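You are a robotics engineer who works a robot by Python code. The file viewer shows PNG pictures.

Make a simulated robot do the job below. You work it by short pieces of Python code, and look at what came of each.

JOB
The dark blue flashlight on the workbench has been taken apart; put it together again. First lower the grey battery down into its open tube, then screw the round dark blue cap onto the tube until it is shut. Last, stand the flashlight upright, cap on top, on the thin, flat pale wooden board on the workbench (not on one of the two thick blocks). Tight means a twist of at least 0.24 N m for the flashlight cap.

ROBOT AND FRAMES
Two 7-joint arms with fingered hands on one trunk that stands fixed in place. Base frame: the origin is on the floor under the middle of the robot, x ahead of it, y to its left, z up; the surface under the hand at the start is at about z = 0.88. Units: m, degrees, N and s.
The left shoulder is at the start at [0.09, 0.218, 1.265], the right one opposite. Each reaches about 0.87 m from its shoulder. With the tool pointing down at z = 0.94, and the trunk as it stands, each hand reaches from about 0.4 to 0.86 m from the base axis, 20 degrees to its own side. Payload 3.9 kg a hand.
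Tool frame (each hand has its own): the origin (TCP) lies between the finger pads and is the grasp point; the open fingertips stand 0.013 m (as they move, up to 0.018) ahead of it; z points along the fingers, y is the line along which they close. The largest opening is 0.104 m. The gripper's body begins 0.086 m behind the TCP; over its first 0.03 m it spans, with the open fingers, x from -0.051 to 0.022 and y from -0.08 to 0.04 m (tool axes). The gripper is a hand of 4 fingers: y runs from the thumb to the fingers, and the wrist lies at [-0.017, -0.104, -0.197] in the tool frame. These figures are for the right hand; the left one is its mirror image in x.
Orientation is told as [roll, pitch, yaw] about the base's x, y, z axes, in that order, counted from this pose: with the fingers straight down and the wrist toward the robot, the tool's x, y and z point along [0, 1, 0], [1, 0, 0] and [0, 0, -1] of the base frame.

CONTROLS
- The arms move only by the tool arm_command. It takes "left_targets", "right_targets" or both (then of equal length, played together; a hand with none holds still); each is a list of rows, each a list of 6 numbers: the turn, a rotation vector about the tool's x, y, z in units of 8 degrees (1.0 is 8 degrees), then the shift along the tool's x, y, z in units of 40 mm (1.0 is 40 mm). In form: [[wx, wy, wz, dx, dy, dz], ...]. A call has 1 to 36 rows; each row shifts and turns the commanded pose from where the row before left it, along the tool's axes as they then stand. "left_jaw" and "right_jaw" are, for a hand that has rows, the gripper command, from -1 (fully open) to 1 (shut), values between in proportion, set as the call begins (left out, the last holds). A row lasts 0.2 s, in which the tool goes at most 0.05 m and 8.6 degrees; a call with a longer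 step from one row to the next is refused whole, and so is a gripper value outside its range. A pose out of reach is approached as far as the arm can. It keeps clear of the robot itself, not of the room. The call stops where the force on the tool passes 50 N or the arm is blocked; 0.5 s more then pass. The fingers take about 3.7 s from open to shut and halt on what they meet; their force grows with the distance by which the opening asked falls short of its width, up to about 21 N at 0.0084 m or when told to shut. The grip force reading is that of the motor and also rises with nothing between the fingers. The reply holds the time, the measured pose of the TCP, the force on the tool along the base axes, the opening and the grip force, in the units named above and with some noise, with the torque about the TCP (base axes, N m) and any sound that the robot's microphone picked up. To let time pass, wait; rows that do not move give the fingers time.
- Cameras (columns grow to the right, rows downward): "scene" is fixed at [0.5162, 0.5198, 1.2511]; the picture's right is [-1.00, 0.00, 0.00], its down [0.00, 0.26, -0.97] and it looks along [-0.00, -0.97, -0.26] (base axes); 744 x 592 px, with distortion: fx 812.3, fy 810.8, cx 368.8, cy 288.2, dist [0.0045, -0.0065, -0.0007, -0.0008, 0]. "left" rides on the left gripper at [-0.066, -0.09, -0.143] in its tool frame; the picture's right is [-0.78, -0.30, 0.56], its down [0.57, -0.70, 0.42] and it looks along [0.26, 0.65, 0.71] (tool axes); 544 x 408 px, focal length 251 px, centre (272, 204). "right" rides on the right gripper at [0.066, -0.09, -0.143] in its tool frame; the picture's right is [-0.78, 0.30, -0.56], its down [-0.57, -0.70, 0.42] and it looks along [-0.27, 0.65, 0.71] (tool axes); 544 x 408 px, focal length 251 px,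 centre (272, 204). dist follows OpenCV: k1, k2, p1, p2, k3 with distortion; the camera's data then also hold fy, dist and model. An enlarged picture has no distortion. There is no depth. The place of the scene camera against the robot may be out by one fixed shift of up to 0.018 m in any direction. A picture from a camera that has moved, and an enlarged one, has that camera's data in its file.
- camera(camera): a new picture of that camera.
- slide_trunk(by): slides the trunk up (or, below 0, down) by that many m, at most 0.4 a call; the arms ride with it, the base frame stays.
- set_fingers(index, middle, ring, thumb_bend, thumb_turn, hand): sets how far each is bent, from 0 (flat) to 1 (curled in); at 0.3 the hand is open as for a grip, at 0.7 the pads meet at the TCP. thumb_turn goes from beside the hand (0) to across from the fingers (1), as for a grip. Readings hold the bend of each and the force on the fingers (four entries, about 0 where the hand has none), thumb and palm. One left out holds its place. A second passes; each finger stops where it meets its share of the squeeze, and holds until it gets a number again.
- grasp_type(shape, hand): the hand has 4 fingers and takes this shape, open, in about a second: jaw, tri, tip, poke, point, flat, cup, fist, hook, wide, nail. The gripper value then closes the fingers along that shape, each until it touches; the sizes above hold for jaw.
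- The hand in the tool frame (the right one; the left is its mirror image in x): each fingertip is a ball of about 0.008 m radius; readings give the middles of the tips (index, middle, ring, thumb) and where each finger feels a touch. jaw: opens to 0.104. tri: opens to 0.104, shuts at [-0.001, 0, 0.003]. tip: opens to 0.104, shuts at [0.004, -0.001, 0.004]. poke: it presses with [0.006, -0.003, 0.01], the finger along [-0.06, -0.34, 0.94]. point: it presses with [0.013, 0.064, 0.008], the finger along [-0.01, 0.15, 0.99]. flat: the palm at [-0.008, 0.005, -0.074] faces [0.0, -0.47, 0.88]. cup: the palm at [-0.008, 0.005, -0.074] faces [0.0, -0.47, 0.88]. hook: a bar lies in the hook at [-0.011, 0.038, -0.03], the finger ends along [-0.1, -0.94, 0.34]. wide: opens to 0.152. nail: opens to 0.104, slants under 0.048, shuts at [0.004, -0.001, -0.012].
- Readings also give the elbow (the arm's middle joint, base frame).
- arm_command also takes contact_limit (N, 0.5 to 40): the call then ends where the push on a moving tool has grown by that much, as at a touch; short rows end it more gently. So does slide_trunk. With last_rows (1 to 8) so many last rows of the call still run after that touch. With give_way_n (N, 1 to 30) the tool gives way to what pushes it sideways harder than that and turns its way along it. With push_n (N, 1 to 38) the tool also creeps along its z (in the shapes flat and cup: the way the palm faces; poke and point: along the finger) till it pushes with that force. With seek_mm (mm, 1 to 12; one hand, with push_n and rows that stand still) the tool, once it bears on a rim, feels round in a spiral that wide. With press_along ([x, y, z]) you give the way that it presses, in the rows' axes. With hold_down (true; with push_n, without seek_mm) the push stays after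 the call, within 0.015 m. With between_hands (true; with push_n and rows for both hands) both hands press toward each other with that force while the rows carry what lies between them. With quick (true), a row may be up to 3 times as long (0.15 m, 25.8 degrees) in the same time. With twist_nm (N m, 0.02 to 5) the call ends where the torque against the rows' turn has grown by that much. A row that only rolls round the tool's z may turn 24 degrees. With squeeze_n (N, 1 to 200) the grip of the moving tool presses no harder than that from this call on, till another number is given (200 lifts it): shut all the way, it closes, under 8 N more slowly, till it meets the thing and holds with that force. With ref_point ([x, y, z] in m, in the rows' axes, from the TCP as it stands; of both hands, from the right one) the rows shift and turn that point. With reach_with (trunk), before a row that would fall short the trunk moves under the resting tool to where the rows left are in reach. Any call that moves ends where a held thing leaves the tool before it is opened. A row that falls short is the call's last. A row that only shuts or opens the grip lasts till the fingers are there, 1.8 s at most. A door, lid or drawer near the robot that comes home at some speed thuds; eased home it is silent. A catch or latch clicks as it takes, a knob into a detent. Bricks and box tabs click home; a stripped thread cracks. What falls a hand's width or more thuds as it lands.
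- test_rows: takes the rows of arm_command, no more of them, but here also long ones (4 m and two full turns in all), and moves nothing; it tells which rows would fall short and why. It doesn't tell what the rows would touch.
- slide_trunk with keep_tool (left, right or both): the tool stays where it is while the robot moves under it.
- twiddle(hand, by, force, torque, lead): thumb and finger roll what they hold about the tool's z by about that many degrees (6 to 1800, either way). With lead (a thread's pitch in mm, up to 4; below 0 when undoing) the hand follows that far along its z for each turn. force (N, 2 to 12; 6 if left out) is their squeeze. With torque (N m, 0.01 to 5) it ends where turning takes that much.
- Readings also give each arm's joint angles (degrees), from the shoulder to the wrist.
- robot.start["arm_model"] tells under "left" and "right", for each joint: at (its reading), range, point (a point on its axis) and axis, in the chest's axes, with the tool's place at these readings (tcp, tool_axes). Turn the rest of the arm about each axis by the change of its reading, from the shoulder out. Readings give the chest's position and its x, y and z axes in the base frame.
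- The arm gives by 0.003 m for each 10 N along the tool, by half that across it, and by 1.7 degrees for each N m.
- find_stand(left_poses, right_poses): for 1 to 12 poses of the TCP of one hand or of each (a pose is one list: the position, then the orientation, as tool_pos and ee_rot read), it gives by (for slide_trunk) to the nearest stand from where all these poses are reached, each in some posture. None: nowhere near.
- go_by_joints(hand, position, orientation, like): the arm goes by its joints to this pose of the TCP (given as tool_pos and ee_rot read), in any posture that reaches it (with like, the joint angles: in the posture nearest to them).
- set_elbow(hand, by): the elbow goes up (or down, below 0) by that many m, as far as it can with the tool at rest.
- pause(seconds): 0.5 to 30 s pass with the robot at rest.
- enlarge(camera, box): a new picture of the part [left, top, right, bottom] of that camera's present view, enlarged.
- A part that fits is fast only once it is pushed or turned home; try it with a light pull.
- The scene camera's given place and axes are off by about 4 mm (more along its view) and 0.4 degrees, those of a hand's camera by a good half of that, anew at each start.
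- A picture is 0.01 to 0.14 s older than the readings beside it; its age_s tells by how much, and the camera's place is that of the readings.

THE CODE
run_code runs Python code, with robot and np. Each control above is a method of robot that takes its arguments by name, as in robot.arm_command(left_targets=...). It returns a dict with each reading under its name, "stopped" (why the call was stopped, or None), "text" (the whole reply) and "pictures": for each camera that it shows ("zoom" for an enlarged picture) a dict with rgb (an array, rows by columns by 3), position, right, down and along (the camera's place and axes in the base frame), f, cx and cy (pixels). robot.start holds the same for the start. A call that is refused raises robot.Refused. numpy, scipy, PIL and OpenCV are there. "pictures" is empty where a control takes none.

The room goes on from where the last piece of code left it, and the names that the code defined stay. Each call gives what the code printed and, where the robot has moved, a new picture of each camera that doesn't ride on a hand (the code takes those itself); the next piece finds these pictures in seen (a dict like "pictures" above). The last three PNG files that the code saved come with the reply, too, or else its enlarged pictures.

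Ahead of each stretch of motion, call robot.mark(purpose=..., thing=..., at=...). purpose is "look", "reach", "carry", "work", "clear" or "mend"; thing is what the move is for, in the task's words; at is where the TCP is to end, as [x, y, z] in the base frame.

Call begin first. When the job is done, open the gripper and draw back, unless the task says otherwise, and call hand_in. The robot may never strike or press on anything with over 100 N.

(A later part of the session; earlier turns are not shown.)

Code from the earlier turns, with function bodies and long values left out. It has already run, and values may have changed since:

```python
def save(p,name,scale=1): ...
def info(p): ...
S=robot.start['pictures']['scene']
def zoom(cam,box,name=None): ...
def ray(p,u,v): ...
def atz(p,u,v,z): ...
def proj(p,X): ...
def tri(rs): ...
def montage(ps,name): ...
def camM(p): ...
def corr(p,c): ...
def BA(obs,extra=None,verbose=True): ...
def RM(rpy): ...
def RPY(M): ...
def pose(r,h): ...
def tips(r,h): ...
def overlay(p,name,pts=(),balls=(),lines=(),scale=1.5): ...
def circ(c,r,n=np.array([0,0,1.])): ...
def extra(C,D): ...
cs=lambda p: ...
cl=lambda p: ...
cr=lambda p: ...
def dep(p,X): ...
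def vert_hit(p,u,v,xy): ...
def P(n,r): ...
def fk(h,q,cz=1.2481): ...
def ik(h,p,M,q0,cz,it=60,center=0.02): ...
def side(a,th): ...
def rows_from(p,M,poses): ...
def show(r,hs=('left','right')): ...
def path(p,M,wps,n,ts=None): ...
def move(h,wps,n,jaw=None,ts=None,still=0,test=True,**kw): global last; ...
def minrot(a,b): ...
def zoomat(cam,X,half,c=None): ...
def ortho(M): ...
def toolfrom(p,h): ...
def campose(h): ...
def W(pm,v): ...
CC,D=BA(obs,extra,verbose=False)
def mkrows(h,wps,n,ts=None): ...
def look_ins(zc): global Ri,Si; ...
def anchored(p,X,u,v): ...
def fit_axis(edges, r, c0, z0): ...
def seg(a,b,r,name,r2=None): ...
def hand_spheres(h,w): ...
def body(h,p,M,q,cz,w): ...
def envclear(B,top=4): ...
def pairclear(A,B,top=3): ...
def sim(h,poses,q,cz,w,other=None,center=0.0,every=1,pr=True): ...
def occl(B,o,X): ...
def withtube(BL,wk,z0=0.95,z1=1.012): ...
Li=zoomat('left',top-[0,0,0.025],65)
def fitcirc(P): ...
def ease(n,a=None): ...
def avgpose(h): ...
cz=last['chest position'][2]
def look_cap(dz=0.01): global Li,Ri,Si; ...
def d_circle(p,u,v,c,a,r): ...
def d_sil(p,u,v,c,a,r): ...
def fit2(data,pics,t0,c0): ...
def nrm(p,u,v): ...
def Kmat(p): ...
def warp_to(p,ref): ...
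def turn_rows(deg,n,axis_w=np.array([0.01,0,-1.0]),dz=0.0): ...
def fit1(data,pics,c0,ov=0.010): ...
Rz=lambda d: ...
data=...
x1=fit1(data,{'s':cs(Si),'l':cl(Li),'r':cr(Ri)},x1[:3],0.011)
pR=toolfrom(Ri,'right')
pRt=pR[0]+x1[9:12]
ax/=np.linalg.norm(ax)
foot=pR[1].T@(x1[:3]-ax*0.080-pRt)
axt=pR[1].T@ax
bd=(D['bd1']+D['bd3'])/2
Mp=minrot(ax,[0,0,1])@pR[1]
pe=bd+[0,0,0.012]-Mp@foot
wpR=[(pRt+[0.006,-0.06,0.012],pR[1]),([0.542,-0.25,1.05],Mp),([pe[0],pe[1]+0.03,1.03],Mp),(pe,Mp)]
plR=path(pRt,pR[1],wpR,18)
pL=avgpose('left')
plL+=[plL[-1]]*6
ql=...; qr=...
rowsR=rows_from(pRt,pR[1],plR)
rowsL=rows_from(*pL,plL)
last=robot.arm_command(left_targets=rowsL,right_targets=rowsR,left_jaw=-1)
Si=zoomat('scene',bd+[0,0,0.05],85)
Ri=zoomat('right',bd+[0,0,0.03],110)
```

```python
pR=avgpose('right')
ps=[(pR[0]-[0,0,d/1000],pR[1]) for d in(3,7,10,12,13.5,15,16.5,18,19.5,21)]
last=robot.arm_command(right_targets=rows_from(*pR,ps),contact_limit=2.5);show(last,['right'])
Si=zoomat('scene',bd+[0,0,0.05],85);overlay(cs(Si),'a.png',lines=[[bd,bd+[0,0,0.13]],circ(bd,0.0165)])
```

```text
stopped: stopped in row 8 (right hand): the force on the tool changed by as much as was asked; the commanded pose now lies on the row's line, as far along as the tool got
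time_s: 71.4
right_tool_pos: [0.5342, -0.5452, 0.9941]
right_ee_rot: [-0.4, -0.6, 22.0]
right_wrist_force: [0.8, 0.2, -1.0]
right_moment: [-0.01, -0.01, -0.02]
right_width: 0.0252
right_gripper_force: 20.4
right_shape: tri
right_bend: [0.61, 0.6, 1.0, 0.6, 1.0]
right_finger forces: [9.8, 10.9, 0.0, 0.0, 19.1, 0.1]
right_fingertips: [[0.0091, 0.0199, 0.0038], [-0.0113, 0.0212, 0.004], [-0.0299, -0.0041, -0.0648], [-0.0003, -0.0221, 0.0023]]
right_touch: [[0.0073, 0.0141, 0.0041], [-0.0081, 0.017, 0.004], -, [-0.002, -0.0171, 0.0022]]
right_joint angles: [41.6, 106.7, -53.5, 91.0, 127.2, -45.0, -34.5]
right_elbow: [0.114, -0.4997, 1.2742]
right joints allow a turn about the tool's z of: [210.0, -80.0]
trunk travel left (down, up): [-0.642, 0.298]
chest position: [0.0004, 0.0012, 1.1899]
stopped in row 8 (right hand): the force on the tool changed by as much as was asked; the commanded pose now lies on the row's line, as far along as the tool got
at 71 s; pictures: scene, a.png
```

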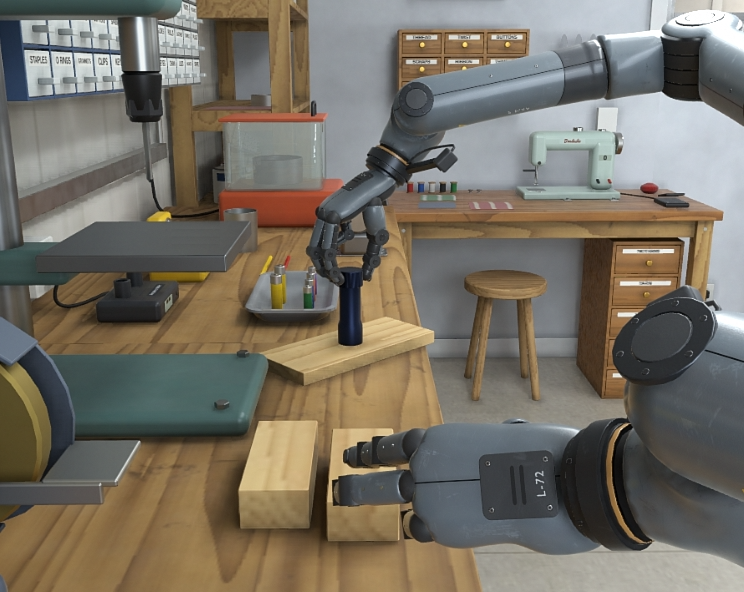

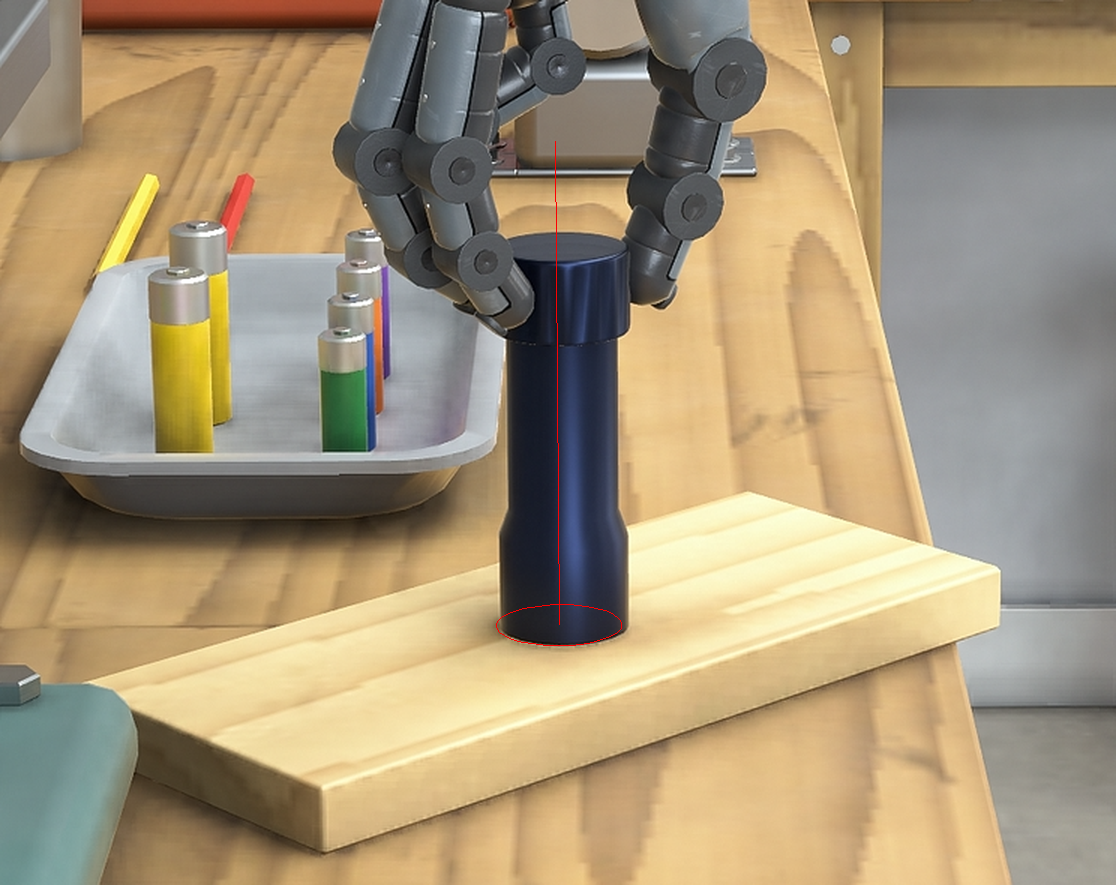

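```python
pR=avgpose('right');e=np.array([0.48,-0.53,1.12])
robot.mark(purpose='clear',thing='flashlight',at=[float(v) for v in e])
rows=[[0.]*6]*5+rows_from(*pR,path(*pR,[(pR[0]+[0,0,0.045],pR[1]),(e,pR[1])],10))
last=robot.arm_command(right_targets=rows,right_jaw=-1);show(last,['right'])
Si=zoomat('scene',bd+[0,0,0.05],70);overlay(cs(Si),'a.png')
Ri=zoomat('right',bd+[0,0,0.04],90);overlay(cr(Ri),'b.png',scale=2)
Sn=robot.camera(camera='scene')['pictures']['scene'];montage([S,Sn],'c.png')
```

```text
stopped: None
time_s: 76.2
right_tool_pos: [0.4778, -0.5329, 1.1213]
right_ee_rot: [-0.5, -0.6, 22.0]
right_wrist_force: [-0.1, 0.0, -0.8]
right_moment: [0.01, -0.03, -0.01]
right_width: 0.1017
right_gripper_force: 0.1
right_shape: tri
right_bend: [0.31, 0.3, 0.95, 0.3, 0.98]
right_finger forces: [0.1, 0.0, 0.0, 0.1, 0.1, 0.1]
right_fingertips: [[0.0121, 0.0596, 0.0036], [-0.0109, 0.0591, 0.0038], [-0.0303, -0.0066, -0.0542], [0.0001, -0.0602, 0.0018]]
right_joint angles: [46.8, 124.2, -49.4, 99.4, 137.3, -54.8, -33.0]
right_elbow: [0.0521, -0.4726, 1.3367]
right joints allow a turn about the tool's z of: [180.0, -80.0]
trunk travel left (down, up): [-0.642, 0.298]
chest position: [0.0002, 0.0014, 1.19]
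[(744, 592), (744, 592)]
at 76 s; pictures: scene, a.png, b.png, c.png
```

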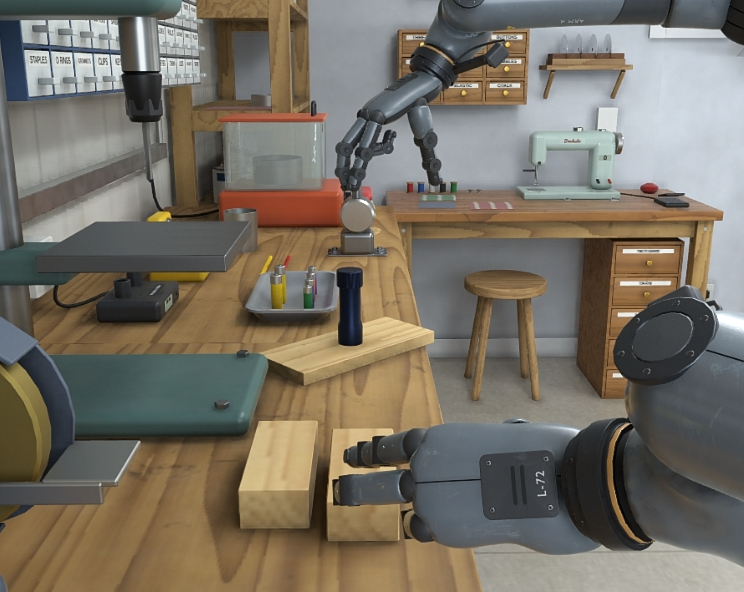

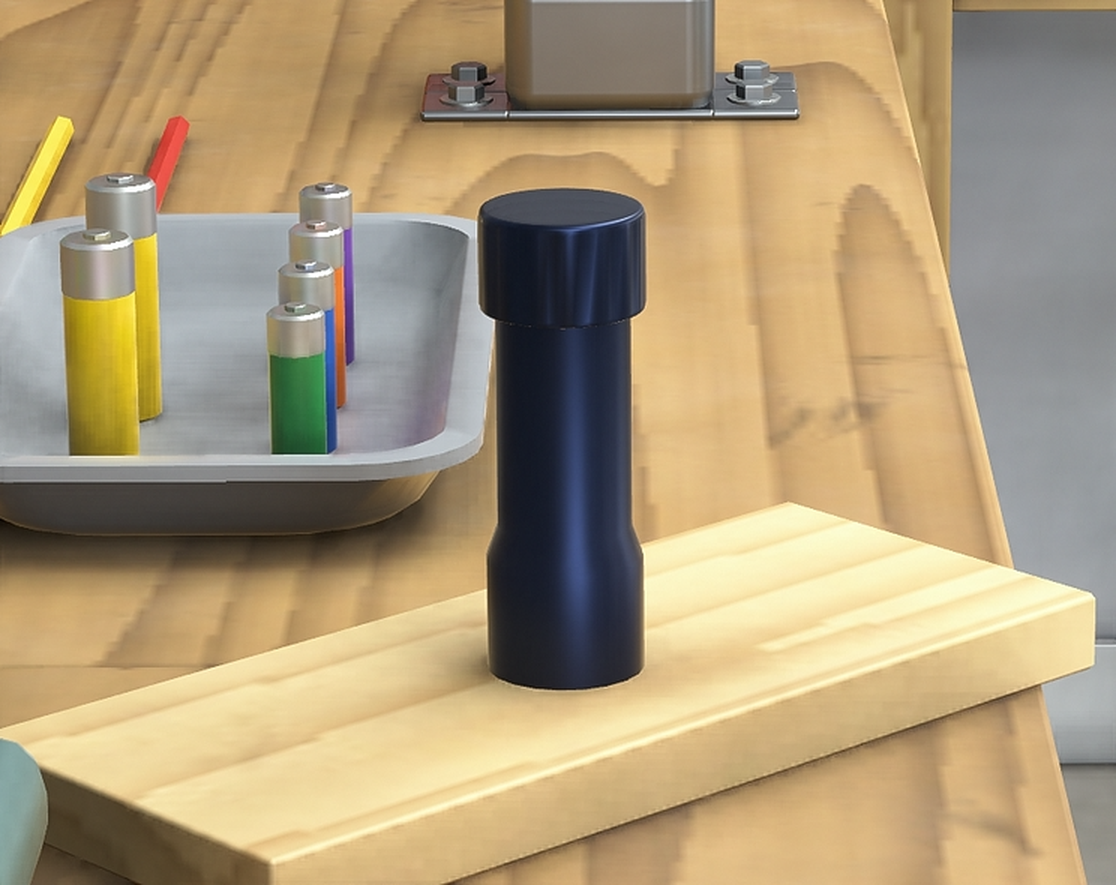

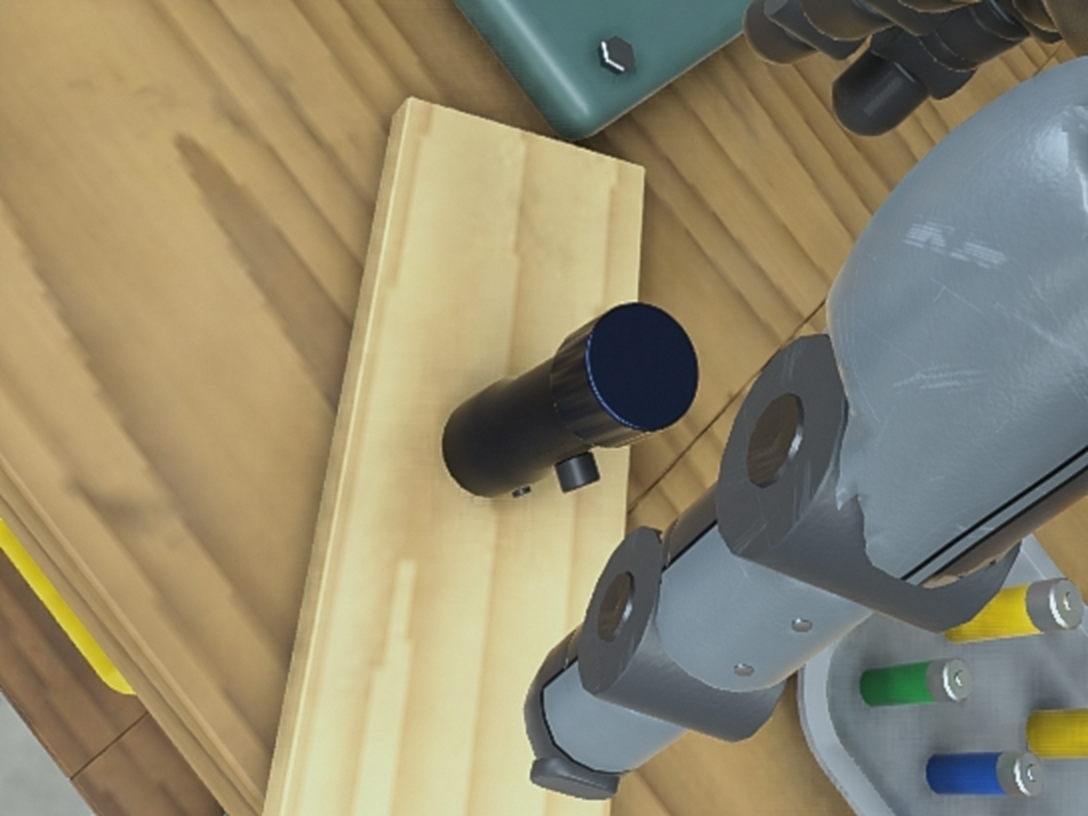

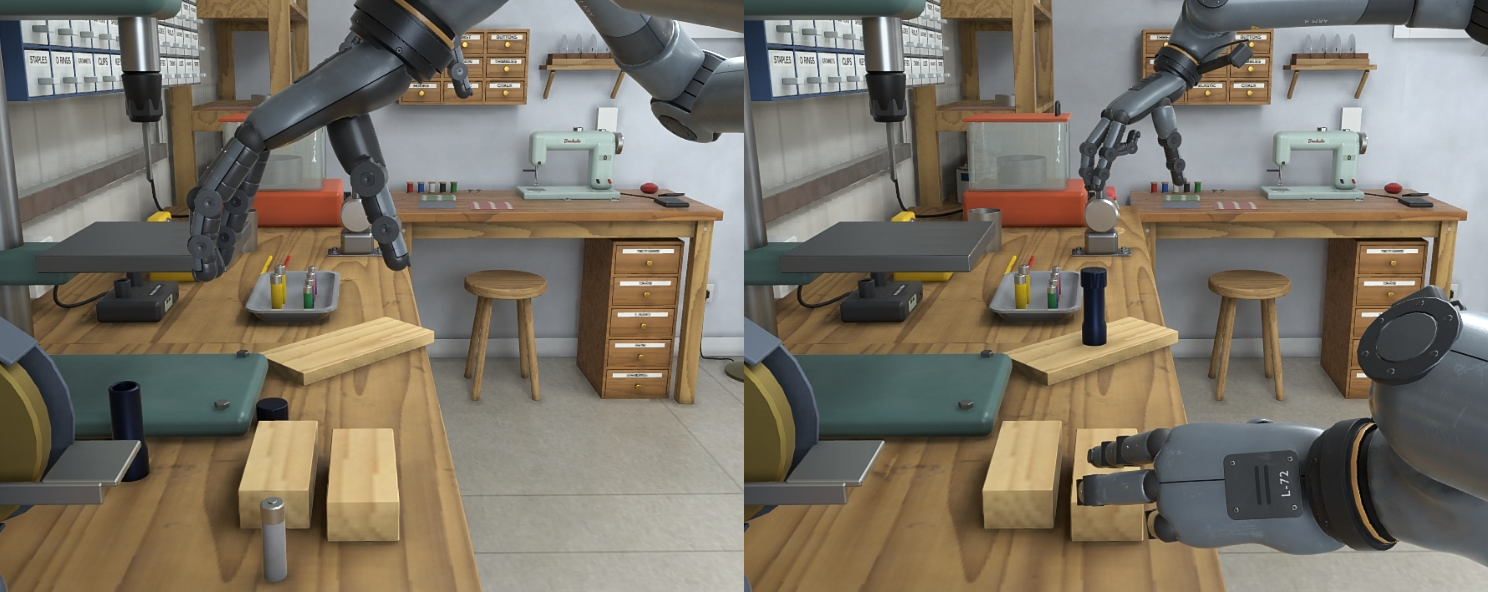

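Request:
hand_in()

```text
Handed in.
```

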